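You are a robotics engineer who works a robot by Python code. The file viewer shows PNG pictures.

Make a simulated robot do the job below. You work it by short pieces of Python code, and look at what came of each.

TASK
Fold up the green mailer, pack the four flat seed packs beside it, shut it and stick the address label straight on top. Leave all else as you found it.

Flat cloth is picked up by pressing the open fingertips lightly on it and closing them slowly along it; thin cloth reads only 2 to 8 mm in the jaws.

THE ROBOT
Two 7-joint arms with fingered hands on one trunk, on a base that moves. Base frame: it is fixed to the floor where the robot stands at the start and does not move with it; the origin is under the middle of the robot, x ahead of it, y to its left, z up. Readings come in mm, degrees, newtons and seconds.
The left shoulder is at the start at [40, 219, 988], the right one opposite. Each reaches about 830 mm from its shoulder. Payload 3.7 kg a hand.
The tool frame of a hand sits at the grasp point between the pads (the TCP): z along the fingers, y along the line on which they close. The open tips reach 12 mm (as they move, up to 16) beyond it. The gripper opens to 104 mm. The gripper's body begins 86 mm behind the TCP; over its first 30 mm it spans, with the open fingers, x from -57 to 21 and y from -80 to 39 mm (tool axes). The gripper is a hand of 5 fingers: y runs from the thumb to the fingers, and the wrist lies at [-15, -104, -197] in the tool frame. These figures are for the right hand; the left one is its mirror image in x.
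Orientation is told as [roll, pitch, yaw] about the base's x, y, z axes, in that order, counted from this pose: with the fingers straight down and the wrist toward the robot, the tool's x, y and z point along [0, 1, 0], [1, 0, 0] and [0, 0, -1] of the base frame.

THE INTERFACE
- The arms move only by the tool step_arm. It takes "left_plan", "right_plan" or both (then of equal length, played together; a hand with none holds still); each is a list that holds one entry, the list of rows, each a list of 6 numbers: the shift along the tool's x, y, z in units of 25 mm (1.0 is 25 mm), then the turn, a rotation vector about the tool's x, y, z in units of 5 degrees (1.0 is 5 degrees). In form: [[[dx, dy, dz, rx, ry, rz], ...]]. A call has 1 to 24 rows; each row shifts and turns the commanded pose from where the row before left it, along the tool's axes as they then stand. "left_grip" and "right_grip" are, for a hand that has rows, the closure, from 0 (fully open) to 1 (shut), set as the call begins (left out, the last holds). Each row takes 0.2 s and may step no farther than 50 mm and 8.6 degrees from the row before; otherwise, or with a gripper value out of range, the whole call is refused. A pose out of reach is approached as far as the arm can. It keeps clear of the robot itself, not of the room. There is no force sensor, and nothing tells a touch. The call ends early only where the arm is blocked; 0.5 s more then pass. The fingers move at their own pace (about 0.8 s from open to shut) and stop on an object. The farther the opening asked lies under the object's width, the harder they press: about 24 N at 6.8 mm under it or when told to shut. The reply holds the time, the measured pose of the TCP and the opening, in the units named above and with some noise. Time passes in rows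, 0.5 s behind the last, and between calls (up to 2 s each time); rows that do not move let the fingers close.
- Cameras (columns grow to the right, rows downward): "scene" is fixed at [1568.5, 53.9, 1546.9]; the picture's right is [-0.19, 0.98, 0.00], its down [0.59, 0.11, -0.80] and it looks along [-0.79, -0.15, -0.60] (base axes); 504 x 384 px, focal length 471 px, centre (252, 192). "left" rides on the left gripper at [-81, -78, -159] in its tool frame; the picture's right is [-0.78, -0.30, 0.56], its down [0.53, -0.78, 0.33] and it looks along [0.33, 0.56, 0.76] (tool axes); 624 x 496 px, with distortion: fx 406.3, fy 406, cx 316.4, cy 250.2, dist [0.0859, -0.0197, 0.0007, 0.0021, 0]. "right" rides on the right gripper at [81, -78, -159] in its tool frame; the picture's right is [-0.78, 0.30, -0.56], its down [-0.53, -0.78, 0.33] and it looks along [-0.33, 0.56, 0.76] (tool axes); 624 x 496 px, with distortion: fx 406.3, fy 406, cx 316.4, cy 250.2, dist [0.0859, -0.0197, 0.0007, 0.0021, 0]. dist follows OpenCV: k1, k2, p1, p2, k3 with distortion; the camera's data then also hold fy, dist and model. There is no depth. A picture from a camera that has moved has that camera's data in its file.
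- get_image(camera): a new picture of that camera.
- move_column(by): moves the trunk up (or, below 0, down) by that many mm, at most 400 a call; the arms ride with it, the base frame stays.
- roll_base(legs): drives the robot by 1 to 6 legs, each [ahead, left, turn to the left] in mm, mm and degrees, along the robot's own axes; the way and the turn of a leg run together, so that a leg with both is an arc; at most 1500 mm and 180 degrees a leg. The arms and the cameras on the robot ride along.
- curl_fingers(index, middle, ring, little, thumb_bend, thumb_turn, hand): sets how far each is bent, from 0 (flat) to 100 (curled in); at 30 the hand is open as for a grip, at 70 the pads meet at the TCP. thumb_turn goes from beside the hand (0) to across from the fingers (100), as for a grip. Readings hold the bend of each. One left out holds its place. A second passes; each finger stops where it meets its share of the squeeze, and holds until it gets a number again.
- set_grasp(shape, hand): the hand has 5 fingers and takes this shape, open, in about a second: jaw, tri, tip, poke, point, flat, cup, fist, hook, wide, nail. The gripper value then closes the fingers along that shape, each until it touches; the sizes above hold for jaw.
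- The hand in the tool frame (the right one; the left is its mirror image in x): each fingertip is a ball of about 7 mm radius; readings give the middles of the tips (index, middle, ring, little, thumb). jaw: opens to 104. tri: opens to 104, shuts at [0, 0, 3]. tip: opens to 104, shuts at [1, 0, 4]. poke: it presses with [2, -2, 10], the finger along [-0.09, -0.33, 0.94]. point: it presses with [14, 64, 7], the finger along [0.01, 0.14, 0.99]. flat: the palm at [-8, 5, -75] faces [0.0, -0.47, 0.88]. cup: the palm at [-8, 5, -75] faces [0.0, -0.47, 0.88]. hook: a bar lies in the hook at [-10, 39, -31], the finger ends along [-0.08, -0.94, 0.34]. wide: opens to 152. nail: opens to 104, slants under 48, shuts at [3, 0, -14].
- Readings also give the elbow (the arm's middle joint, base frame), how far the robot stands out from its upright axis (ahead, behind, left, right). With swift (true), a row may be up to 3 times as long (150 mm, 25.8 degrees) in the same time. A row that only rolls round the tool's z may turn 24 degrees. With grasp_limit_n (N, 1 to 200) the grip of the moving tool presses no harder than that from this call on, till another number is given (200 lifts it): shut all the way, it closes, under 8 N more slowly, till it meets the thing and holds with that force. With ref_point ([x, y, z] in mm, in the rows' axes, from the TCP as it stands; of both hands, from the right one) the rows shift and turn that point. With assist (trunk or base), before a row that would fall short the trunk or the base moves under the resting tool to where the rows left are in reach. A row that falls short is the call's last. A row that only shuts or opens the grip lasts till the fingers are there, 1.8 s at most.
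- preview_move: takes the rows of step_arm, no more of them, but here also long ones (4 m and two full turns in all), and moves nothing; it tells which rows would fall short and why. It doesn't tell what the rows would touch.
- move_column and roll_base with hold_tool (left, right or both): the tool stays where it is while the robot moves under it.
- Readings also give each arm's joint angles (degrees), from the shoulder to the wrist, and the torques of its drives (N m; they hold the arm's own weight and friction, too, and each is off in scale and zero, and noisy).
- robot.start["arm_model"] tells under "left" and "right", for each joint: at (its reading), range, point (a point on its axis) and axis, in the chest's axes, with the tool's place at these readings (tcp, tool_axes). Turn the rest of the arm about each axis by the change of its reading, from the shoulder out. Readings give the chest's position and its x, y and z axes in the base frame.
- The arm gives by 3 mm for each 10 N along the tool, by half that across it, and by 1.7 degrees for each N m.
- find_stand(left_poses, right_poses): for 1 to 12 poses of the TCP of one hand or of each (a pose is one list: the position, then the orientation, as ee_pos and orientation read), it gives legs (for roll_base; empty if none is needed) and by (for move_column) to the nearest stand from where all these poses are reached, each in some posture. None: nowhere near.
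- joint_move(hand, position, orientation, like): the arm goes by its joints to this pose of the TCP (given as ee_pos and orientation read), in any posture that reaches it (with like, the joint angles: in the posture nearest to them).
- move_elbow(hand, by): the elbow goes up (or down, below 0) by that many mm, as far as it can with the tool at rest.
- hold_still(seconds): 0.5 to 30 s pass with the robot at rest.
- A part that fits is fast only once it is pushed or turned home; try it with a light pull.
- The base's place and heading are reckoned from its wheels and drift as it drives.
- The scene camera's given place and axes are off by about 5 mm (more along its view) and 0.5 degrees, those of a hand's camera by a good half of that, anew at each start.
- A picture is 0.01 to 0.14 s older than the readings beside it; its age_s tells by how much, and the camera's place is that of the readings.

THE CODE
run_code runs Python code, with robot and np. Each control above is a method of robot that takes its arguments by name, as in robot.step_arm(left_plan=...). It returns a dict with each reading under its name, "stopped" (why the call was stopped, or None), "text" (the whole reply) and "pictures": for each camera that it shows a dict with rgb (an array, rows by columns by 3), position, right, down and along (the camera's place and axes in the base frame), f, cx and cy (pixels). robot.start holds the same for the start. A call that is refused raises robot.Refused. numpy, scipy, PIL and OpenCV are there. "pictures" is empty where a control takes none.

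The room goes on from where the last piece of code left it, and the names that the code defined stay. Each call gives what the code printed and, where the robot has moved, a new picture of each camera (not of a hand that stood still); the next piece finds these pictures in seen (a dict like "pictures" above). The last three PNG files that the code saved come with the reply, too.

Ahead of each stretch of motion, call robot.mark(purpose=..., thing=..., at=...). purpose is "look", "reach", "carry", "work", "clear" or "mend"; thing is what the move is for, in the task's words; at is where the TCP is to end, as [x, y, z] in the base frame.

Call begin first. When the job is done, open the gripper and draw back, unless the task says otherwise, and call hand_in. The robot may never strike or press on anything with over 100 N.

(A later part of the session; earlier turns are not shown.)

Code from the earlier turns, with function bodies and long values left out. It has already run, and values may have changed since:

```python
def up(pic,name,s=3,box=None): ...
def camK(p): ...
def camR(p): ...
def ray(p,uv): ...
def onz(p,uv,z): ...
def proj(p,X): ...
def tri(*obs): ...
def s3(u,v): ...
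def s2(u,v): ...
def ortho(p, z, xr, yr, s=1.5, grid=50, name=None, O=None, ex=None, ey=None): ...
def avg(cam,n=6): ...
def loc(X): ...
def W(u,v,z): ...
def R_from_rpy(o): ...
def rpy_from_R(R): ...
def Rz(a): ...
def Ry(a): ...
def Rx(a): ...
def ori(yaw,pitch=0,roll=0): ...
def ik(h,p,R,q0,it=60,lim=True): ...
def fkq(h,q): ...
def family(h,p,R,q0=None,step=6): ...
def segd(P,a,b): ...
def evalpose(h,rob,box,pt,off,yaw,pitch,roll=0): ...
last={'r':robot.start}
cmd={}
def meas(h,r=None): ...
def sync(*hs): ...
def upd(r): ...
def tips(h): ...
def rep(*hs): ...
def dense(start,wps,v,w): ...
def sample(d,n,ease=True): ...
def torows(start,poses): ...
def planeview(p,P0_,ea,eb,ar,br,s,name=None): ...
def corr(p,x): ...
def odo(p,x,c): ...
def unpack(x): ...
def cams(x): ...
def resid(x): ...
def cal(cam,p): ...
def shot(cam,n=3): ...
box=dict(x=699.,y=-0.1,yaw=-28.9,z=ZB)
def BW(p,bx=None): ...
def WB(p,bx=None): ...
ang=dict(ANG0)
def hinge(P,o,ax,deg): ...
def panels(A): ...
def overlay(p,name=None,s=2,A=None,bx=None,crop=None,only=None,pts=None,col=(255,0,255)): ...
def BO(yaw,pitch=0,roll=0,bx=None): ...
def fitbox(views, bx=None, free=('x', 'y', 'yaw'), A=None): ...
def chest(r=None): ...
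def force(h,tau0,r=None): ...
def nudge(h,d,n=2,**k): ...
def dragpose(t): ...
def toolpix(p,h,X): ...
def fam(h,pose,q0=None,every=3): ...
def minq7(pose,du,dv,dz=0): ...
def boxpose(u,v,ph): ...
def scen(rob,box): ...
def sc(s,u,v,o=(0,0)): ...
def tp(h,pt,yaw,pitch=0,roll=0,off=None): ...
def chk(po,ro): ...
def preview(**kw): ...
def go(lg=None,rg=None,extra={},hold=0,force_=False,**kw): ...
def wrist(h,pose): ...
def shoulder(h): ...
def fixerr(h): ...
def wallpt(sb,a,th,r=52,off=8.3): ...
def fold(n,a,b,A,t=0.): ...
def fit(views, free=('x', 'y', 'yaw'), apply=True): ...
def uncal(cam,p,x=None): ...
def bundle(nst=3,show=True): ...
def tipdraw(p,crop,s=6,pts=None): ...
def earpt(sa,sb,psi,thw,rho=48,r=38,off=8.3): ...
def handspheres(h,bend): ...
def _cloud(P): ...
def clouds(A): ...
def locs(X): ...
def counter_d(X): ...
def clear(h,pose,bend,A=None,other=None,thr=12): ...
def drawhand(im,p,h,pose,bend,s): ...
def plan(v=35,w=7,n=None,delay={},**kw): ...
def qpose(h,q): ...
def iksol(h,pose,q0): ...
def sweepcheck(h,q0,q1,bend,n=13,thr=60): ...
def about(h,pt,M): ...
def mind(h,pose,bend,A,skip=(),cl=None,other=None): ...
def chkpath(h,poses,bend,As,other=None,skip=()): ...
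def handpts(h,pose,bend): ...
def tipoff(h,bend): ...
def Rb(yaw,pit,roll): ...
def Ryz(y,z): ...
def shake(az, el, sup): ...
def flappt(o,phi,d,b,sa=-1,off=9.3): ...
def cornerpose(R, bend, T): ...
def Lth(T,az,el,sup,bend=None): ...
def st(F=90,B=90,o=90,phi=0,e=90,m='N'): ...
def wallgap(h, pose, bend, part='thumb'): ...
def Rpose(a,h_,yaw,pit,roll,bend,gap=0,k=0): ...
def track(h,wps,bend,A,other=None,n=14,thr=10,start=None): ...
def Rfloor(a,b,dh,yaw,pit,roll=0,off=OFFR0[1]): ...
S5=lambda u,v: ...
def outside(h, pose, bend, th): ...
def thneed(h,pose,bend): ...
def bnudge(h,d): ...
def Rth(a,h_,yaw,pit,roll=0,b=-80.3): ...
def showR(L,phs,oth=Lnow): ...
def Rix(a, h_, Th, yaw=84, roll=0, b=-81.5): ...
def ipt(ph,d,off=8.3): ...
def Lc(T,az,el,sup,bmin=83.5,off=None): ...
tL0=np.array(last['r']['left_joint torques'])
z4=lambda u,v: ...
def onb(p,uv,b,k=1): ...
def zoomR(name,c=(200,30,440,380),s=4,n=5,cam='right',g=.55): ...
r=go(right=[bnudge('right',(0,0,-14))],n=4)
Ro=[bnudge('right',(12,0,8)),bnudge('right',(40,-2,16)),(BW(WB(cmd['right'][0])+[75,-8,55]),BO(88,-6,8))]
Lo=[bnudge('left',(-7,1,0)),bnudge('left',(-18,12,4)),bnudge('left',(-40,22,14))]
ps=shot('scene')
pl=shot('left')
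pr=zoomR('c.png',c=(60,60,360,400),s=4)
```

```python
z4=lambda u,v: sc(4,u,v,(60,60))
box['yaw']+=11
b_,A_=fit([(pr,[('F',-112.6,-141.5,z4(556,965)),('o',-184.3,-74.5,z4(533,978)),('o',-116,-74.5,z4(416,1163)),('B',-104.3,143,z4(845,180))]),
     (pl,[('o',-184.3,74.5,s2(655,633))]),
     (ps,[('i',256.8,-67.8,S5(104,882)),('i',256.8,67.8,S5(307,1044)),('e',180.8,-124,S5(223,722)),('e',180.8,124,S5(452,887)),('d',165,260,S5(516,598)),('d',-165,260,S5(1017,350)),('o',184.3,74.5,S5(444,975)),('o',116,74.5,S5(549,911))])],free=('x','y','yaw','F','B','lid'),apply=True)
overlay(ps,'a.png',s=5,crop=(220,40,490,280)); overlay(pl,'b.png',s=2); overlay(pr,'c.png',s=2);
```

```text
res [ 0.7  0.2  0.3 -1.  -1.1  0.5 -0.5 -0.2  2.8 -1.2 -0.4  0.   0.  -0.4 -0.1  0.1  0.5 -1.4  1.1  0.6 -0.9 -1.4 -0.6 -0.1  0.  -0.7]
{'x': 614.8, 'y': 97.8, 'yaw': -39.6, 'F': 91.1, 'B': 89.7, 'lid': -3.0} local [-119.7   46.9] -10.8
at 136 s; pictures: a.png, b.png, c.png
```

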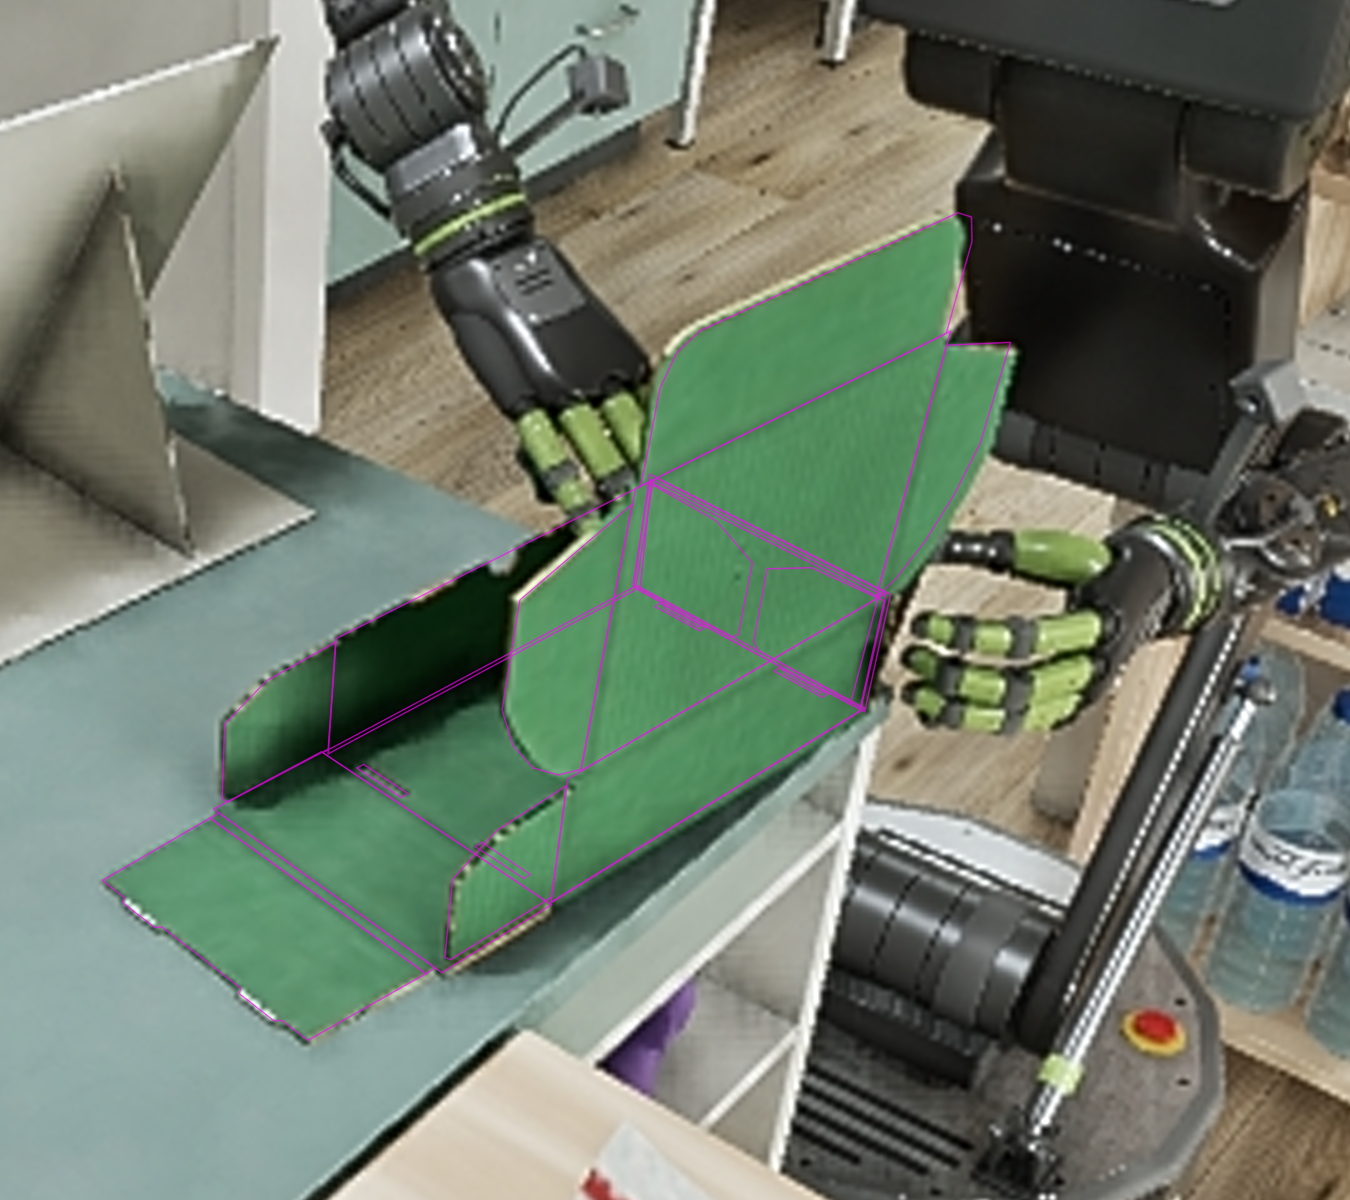

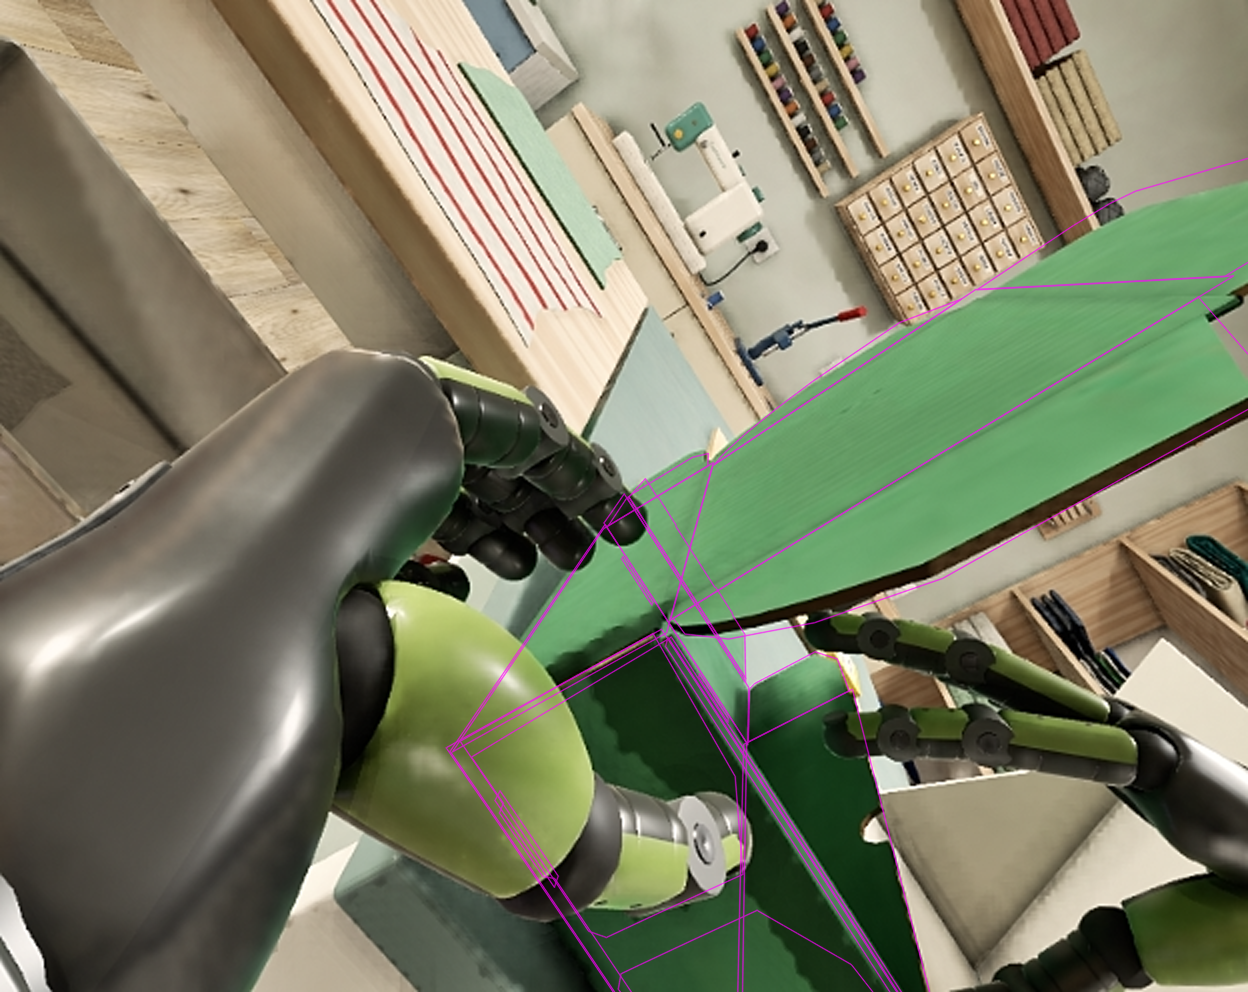

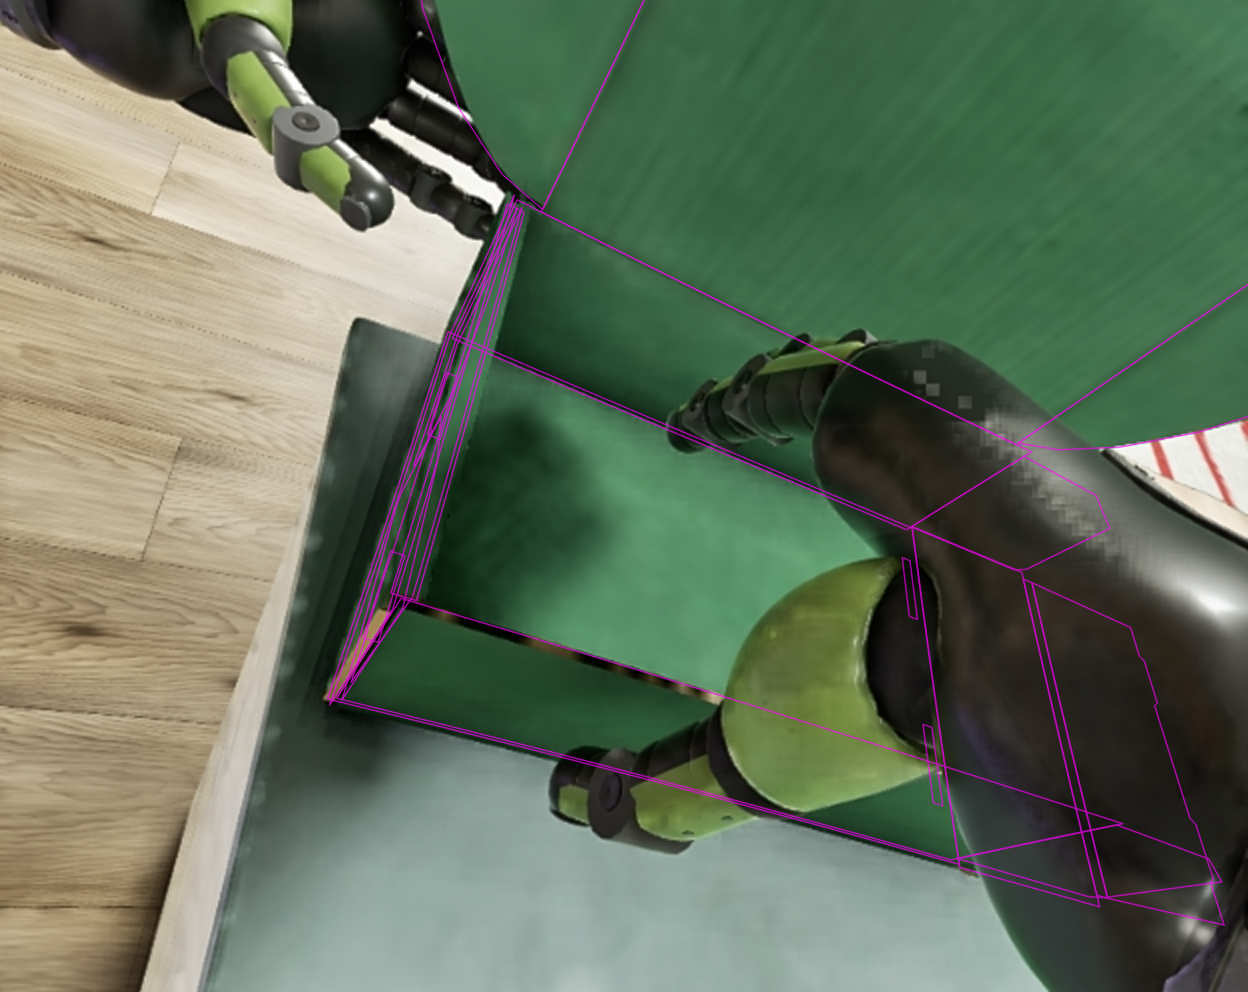

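```python
ang.update(F=90.5,B=90,lid=-2,dN=1,oN=90,rN=90,iN=90,eFN=90,eBN=90)
sync()
def tcp(pt,yaw,pit=0,roll=0,bx=None): return (BW(pt,bx),BO(yaw,pit,roll,bx))
def mkbox(u,v,yaw): 
    P=W(u,v,863.3); return dict(x=float(P[0]),y=float(P[1]),yaw=yaw-28.8,z=863.3)
GL=tcp((-112,-12,38),0,0,32)
bG=[45]*5
print(clear('left',GL,bG,ang,thr=25), WB(GL[0]+tipoff('left',[68]*5)@GL[1].T).round())
WL=[Lth((-205,15,78),-20,-12,-10),tcp((-178,-2,98),-5,-42,45),tcp((-135,-12,98),0,-14,36),tcp((-112,-12,70),0,0,32),GL]
RR=(W(-405,-205,935),ori(58-28.8,-40,0))
WR=[(cmd['right'][0]+[0,0,25]+Rz(box['yaw'])@[-10,-25,0],BO(86,-10,5)),RR]
track('left',WL,bG,ang,thr=14,n=18); print()
track('right',WR,[50]*5,ang,thr=40,n=8)
preview(left=WL,right=WR)
def carry(pose,b0,b1):
    M=Rz(b1['yaw']-b0['yaw']); return (np.array([b1['x'],b1['y'],b1['z']])+M@(pose[0]-[b0['x'],b0['y'],b0['z']]),M@pose[1])
BP=[mkbox(-160,80,-35),mkbox(-205,102,-62),mkbox(-215,104,-90),mkbox(-208,85,-112),mkbox(-188,28,-122)]
for b1 in BP:
    po=carry(GL,box,b1); C=locs(BW(np.array([[257,68,0],[257,-68,0],[184,74,0],[165,73,170]]),b1)); print(round(np.linalg.norm(wrist('left',po)-shoulder('left'))),C[:,:2].round().tolist())
fam('left',carry(GL,box,BP[-1]),every=4)
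```

```text
['index3~base 23', 'index1~oN 16', 'index1~rN 13', 'index1~iN 13', 'index1~F 13', 'index1~eFN 18'] [[-102.  -15.   31.]
 [-103.   -0.   40.]
 [-101.   11.   52.]
 [-100.   17.   71.]
 [-123.  -10.   35.]]
[-143.   73.   70.] []
[-172.   66.   79.] ['index3~dN 14']
[-190.   60.   86.] []
[-195.   56.   89.] []
[-197.   51.   91.] ['index3~dN 11']
[-198.   45.   92.] ['index3~dN 9']
[-198.   39.   94.] ['index3~dN 12']
[-197.   32.   95.] ['middle3~dN 14']
[-195.   25.   96.] []
[-192.   18.   97.] []
[-188.   11.   98.] []
[-183.    4.   98.] []
[-178.   -2.   98.] []
[-165.   -8.   98.] []
[-146.  -11.   98.] []
[-127.  -12.   94.] []
[-112.  -12.   67.] []
[-112.  -12.   38.] ['index1~rN 13', 'index1~iN 13', 'index1~F 13']

[-64. -80.  91.] ['index3~rN 40', 'index3~iN 40', 'middle3~F 24', 'wrist~sign 4']
[ -78. -108.   99.] ['index3~oN 38', 'index3~rN 34', 'index3~iN 34', 'middle3~F 24', 'index3~eFN 39', 'wrist~sign -15']
[ -97. -138.   99.] ['index3~F 39', 'wrist~sign 12']
[-120. -171.   97.] []
[-146. -205.   94.] []
[-177. -242.   88.] []
[-213. -281.   78.] []
[-233. -301.   72.] []
rows 28 ['every row is in reach']
348 [[90.0, -12.0], [12.0, -123.0], [33.0, 35.0], [17.0, 45.0]]
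321 [[-24.0, -93.0], [-144.0, -157.0], [-53.0, -26.0], [-63.0, -9.0]]
401 [[-147.0, -153.0], [-283.0, -153.0], [-141.0, -80.0], [-142.0, -61.0]]
492 [[-241.0, -179.0], [-367.0, -128.0], [-208.0, -113.0], [-202.0, -95.0]]
546 [[-267.0, -226.0], [-382.0, -154.0], [-223.0, -167.0], [-214.0, -151.0]]
[ 101.   19. -147.   61.   14.   49.   27.] [-391.  343. 1242.]
[  96.   24. -134.   61.   -2.   48.   36.] [-397.  365. 1221.]
[  91.   28. -120.   61.  -19.   50.   45.] [-403.  382. 1197.]
[  84.   30. -106.   61.  -35.   53.   53.] [-410.  392. 1169.]
[ 77.  31. -91.  61. -50.  57.  59.] [-417.  396. 1139.]
[ 69.  30. -75.  61. -64.  63.  64.] [-425.  392. 1107.]
[ 62.  27. -58.  61. -77.  71.  66.] [-432.  380. 1075.]
[ 56.  22. -42.  61. -91.  79.  67.] [-438.  359. 1046.]
[  51.   16.  -26.   61. -105.   87.   66.] [-443.  328. 1022.]
[  48.    8.  -11.   61. -119.   95.   63.] [-445.  292. 1007.]
[  48.    0.    4.   61. -134.  102.   58.] [-445.  252. 1004.]
[  49.   -7.   18.   61. -149.  107.   51.] [-443.  215. 1010.]
at 136 s; pictures: scene
```

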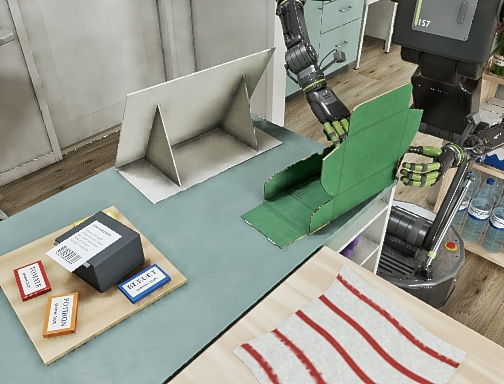

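```python
WR=[tcp((-105,-82,104),84,-8,6),tcp((-175,-135,110),78,-18,4),RR]
def both(kw,bl,br,A=None,thr=12,every=2):
    po,ro=plan(**kw); n=len(next(iter(po.values())))
    for i in range(0,n,every):
        pl_=po['left'][i] if 'left' in po else cmd['left']; pr_=po['right'][i] if 'right' in po else cmd['right']
        print(i,'L',clear('left',pl_,bl,A or ang,(pr_,br),thr=thr),'R',clear('right',pr_,br,A or ang,thr=thr))
both(dict(left=WL,right=WR,delay={'left':3}),bG,[50]*5,thr=14)
TURN=[carry((GL[0]+[0,0,3],GL[1]),box,b1) for b1 in BP]
preview(left=WL+TURN)
```

```text
0 L [] R []
2 L [] R []
4 L [] R []
6 L [] R []
8 L [] R []
10 L ['index3~dN 10'] R []
12 L ['index3~dN 10'] R []
14 L ['middle3~dN 14'] R []
16 L [] R []
18 L [] R []
20 L [] R []
22 L [] R []
24 L ['cam~other index2 29'] R []
26 L ['cam~other index2 29'] R []
28 L [] R []
30 L ['index1~rN 13', 'index1~iN 13', 'index1~F 13'] R []
rows 45 ['every row is in reach']
at 136 s; pictures: scene
```

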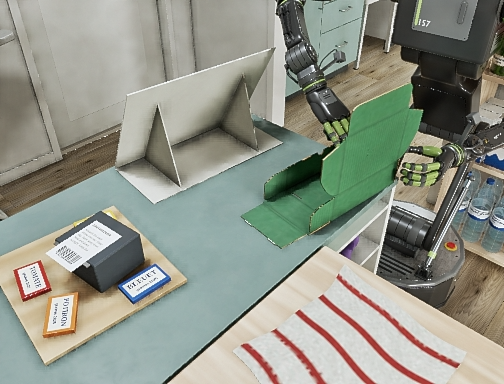

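```python
robot.mark(purpose='reach',thing='near side wall of the green mailer',at=[float(x) for x in GL[0]])
go(left=WL,right=WR,delay={'left':2},lg=0.56,rg=0.6,w=7.5)
rep('left','right'); print(WB(tips('left')).round(1),last['r']['right_fingertips'])
ps=shot('scene'); pl=shot('left'); pr=shot('right')
overlay(ps,'a.png',s=5,crop=(220,40,490,280)); overlay(pl,'b.png',s=2); overlay(pr,'c.png',s=2);
```

```text
left P [521.5 161.  901.9] err [0.6 1.  0.6] [-0.   0.3  0. ] gap 67.7 bend [45.0, 45.0, 44.0, 45.0, 43.0, 99.0] 
   q [36.4, -4.1, -49.3, 93.4, -20.7, -104.4, 18.4] elbow [364.9, 422.7, 953.4]
right P [244.   14.7 935.1] err [0.7 0.2 0.1] [ 0.2 -0.1 -0. ] gap 40.6 bend [54.0, 54.0, 54.0, 54.0, 54.0, 100.0] 
   q [-29.6, 42.7, 22.1, 121.9, 115.8, -54.9, -70.5] elbow [-196.1, 24.6, 993.9]
t 146.2 chest [68.9, 379.2, 1198.6] base [66.9, 381.3, -29.1]
[[ -71.3  -13.5   32.1]
 [ -72.1   -0.1   41.7]
 [ -70.9   12.4   52.3]
 [ -70.4   18.6   70.8]
 [-153.7   -9.1   36.4]] [[6.3, 27.0, 3.7], [-11.2, 27.7, 3.0], [-26.7, 29.6, 0.1], [-42.8, 30.0, -12.4], [-0.4, -29.0, 3.7]]
at 146 s; pictures: scene, right, left, a.png, b.png, c.png
```

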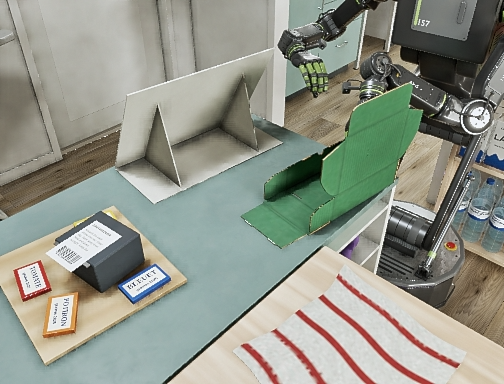

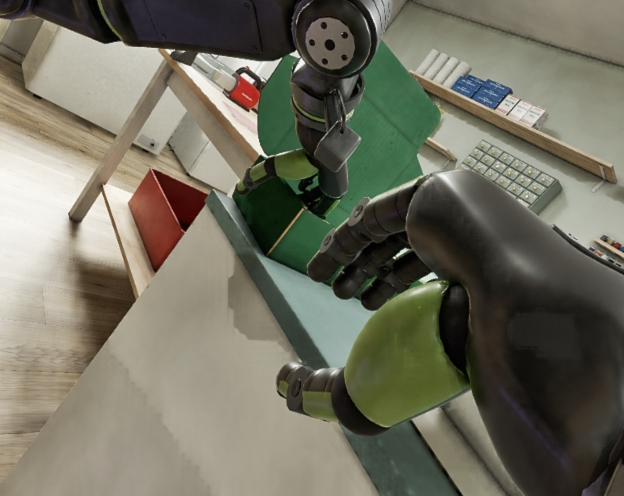

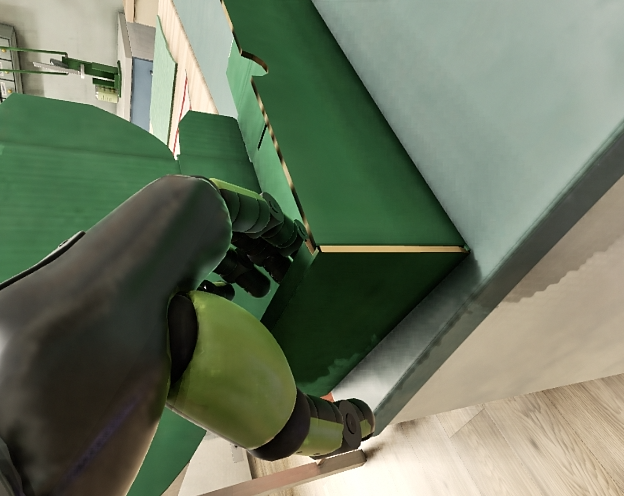

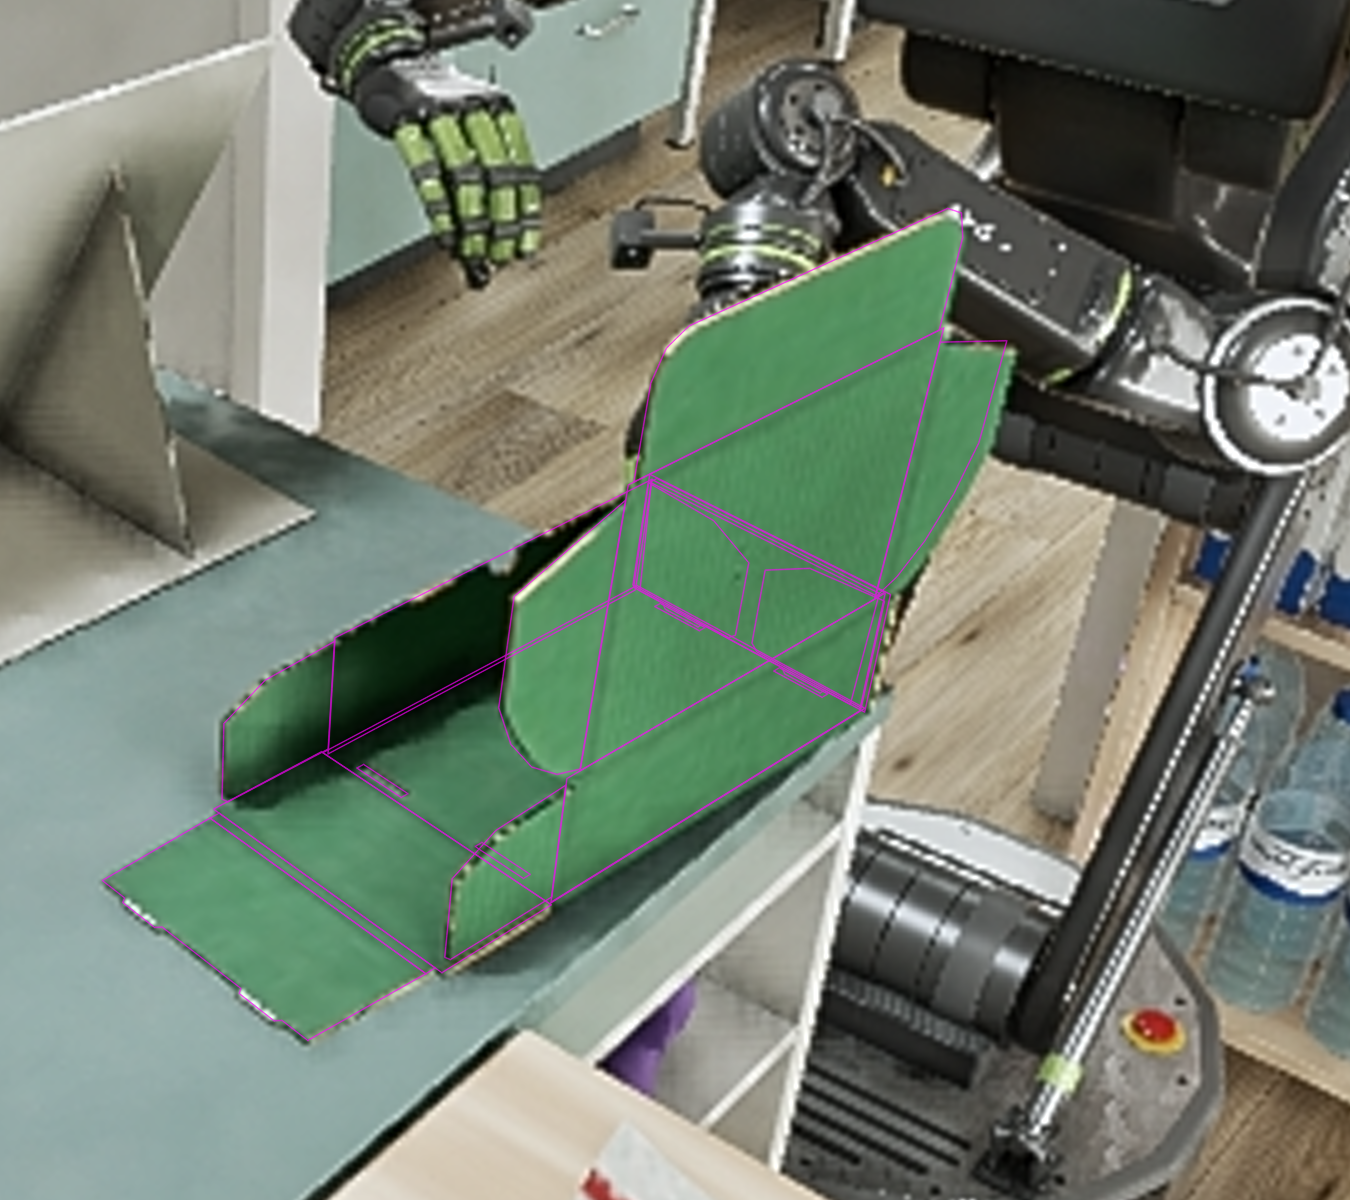

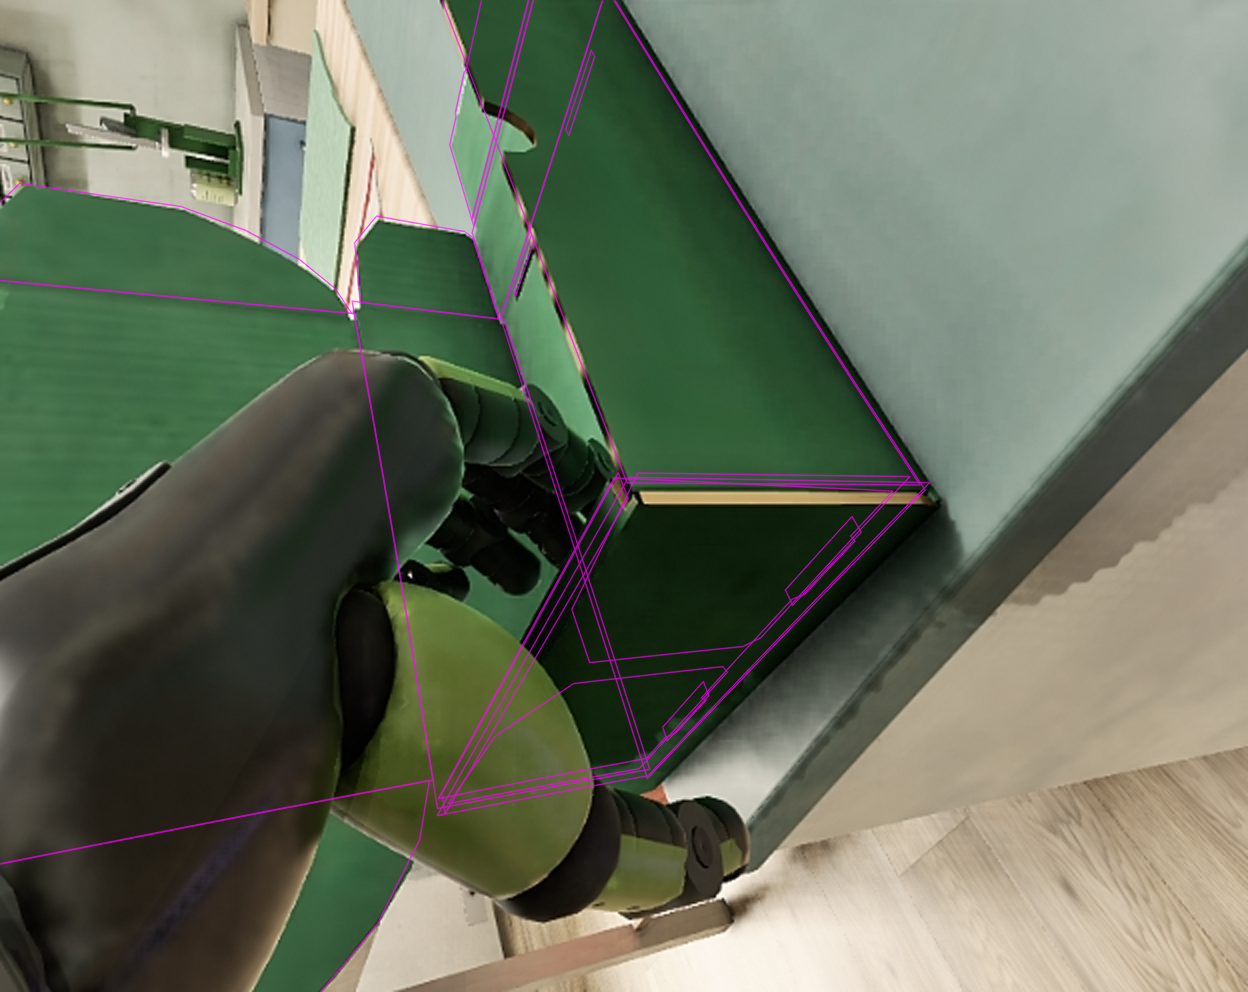

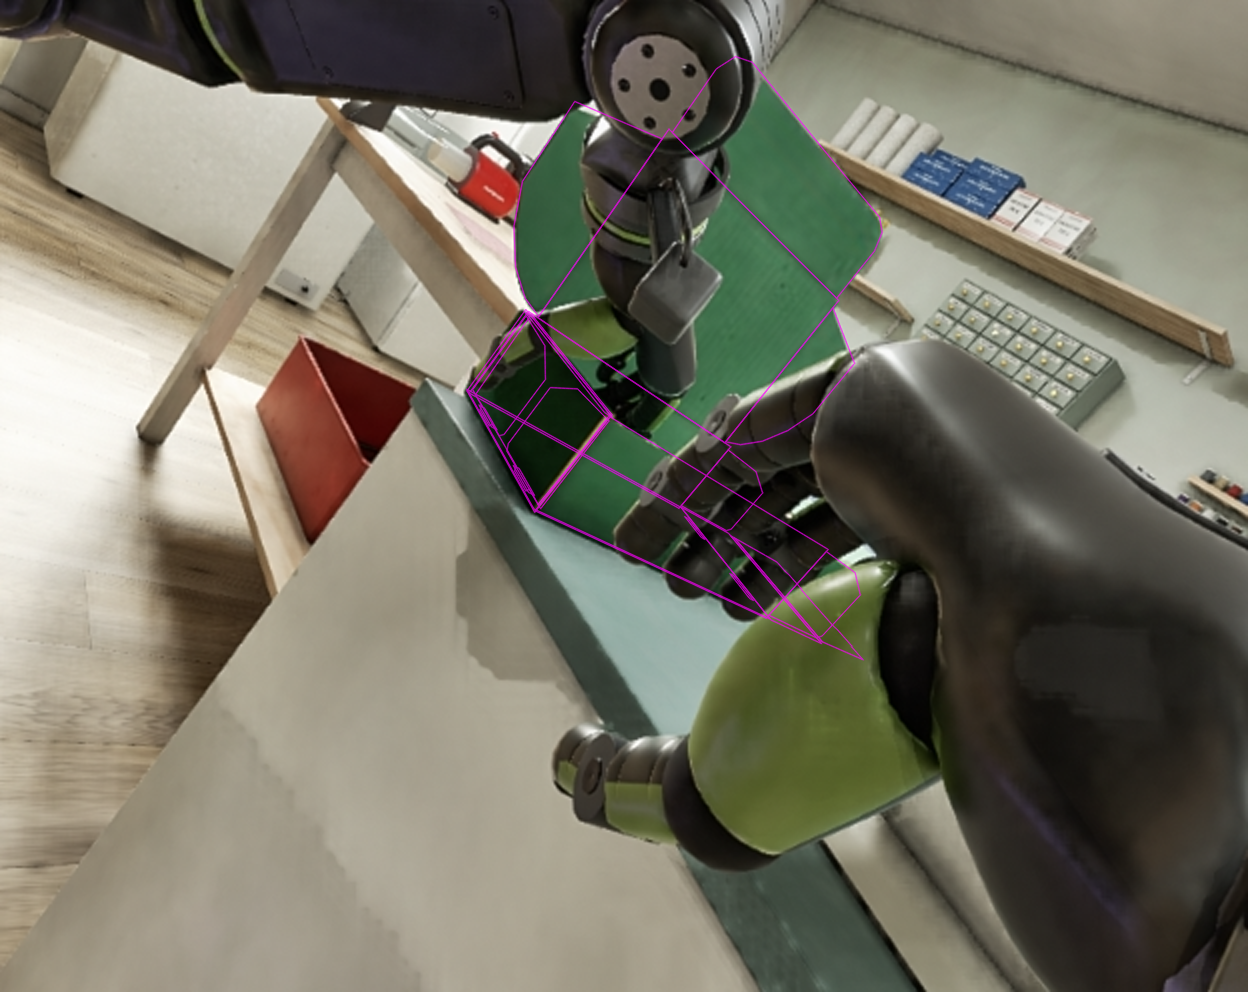

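```python
def grip(h,g,lim=None,n=1):
    a={h+'_plan':[[[0.]*6]*n],h+'_grip':g}
    if lim is not None: a['grasp_limit_n']=lim
    return upd(robot.step_arm(**a))
robot.mark(purpose='reach',thing='near side wall of the green mailer',at=[float(x) for x in GL[0]])
grip('left',1.0,15)
rep('left'); print(WB(tips('left')).round(1),last['r']['left_fingertips'])
ps=shot('scene'); pl=shot('left'); pr=shot('right')
overlay(ps,'a.png',s=5,crop=(220,40,490,280)); overlay(pl,'b.png',s=2);
```

```text
left P [521.4 160.8 901.9] err [0.5 0.8 0.6] [-0.1  0.2 -0.1] gap 3.8 bend [69.0, 70.0, 70.0, 71.0, 67.0, 100.0] 
   q [36.4, -4.1, -49.3, 93.4, -20.6, -104.4, 18.3] elbow [364.9, 422.7, 953.4]
t 149.1 chest [69.0, 379.1, 1198.6] base [66.9, 381.3, -29.1]
[[-102.7  -14.5   31.6]
 [-105.4    0.4   41.1]
 [-106.9   13.1   52.3]
 [-108.4   18.3   70.7]
 [-123.3  -10.1   35.6]] [[-6.6, 9.4, 4.1], [11.0, 6.7, 3.9], [27.7, 5.2, 1.1], [41.9, 3.6, -11.8], [-0.8, -11.2, 3.0]]
at 149 s; pictures: scene, left, a.png, b.png
```

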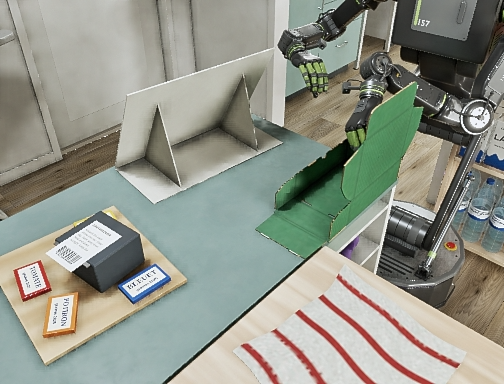

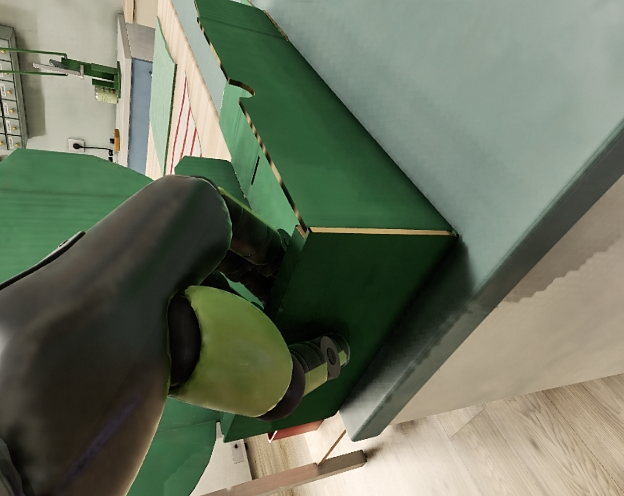

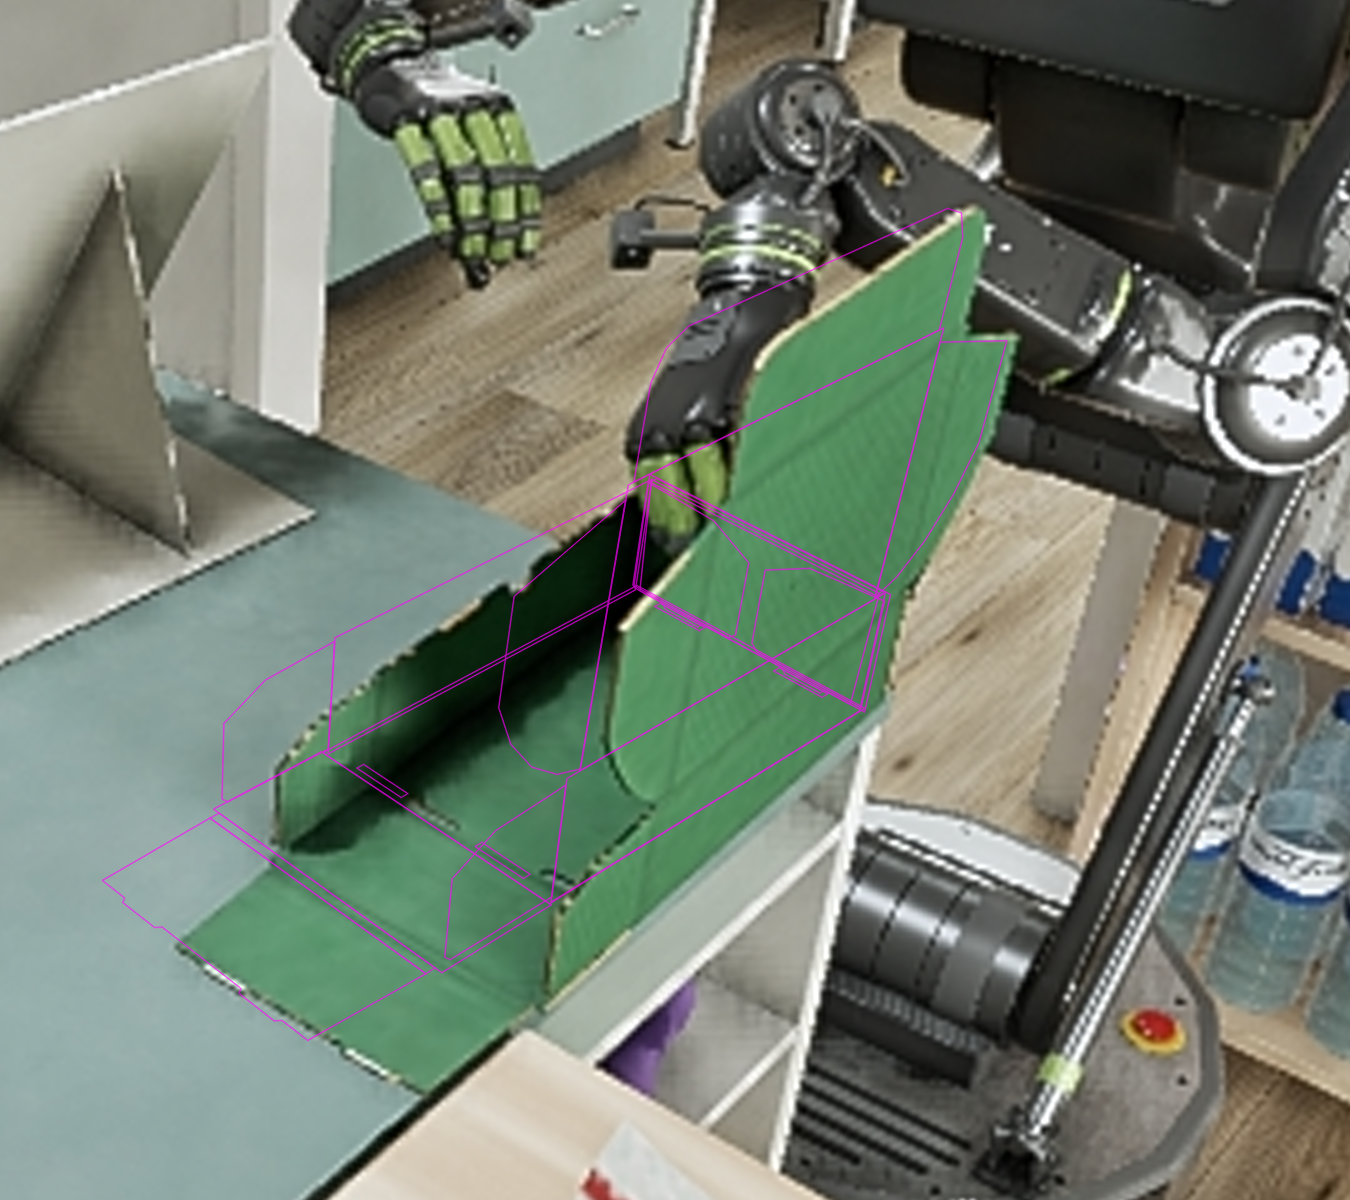

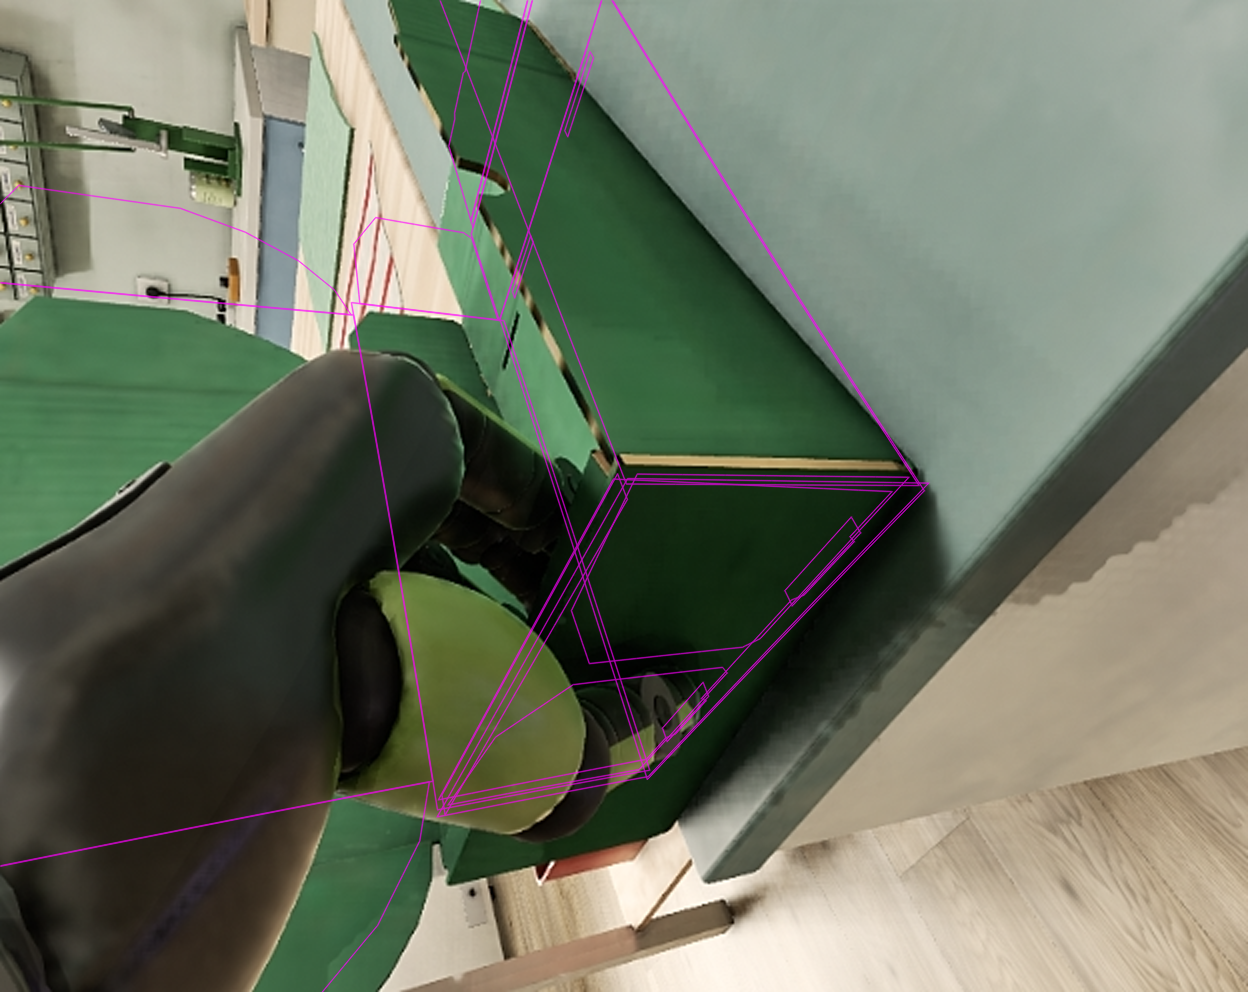

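```python
box['yaw']+=9
b_,A_=fit([(pl,[('o',-184.3,-74.5,s2(621,459)),('o',-116,-74.5,s2(908,467)),('o',-184.3,74.5,s2(446,880)),('e',180.8,80,s2(463,322)),('e',180.8,124,s2(370,313)),('d',165,260,s2(40,297))]),
     (ps,[('i',256.8,-67.8,S5(176,945)),('e',180.8,-124,S5(277,768)),('e',180.8,124,S5(556,912)),('d',165,260,S5(624,628)),('d',-165,260,S5(1017,337)),('o',184.3,74.5,S5(545,1008))])],free=('x','y','yaw','lid'),apply=True)
overlay(ps,'a.png',s=5,crop=(220,40,490,280)); overlay(pl,'b.png',s=2)
print(WB(tips('left')).round(1)); sync('left'); GL=cmd['left']; box0=dict(box)
BP=[mkbox(-150,80,-30),mkbox(-203,102,-62),mkbox(-215,104,-90),mkbox(-208,85,-112),mkbox(-188,28,-122)]
TURN=[carry((GL[0]+[0,0,dz],GL[1]),box,b1) for b1,dz in zip(BP,(3,3,3,3,0))]
print([round(np.linalg.norm(wrist('left',po)-shoulder('left'))) for po in TURN]); preview(left=TURN)
```

```text
res [-1.9  0.3  1.3  0.2  0.5 -1.2 -5.5 -0.5 -1.2 -0.8 -5.5  0.8  0.5 -0.1  1.   0.   0.6 -0.2  0.6 -1.  -0.9 -2.3 -0.1 -0.3]
{'x': 620.7, 'y': 114.4, 'yaw': -31.3, 'lid': -2.0} local [-122.4   64.4] -2.5
[[-100.2  -16.8   31.6]
 [-100.7   -1.7   41.1]
 [-100.3   11.1   52.3]
 [-101.1   16.5   70.7]
 [-119.9   -9.5   35.6]]
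[353, 330, 416, 509, 564]
rows 19 ['every row is in reach']
at 149 s; pictures: scene, a.png, b.png
```

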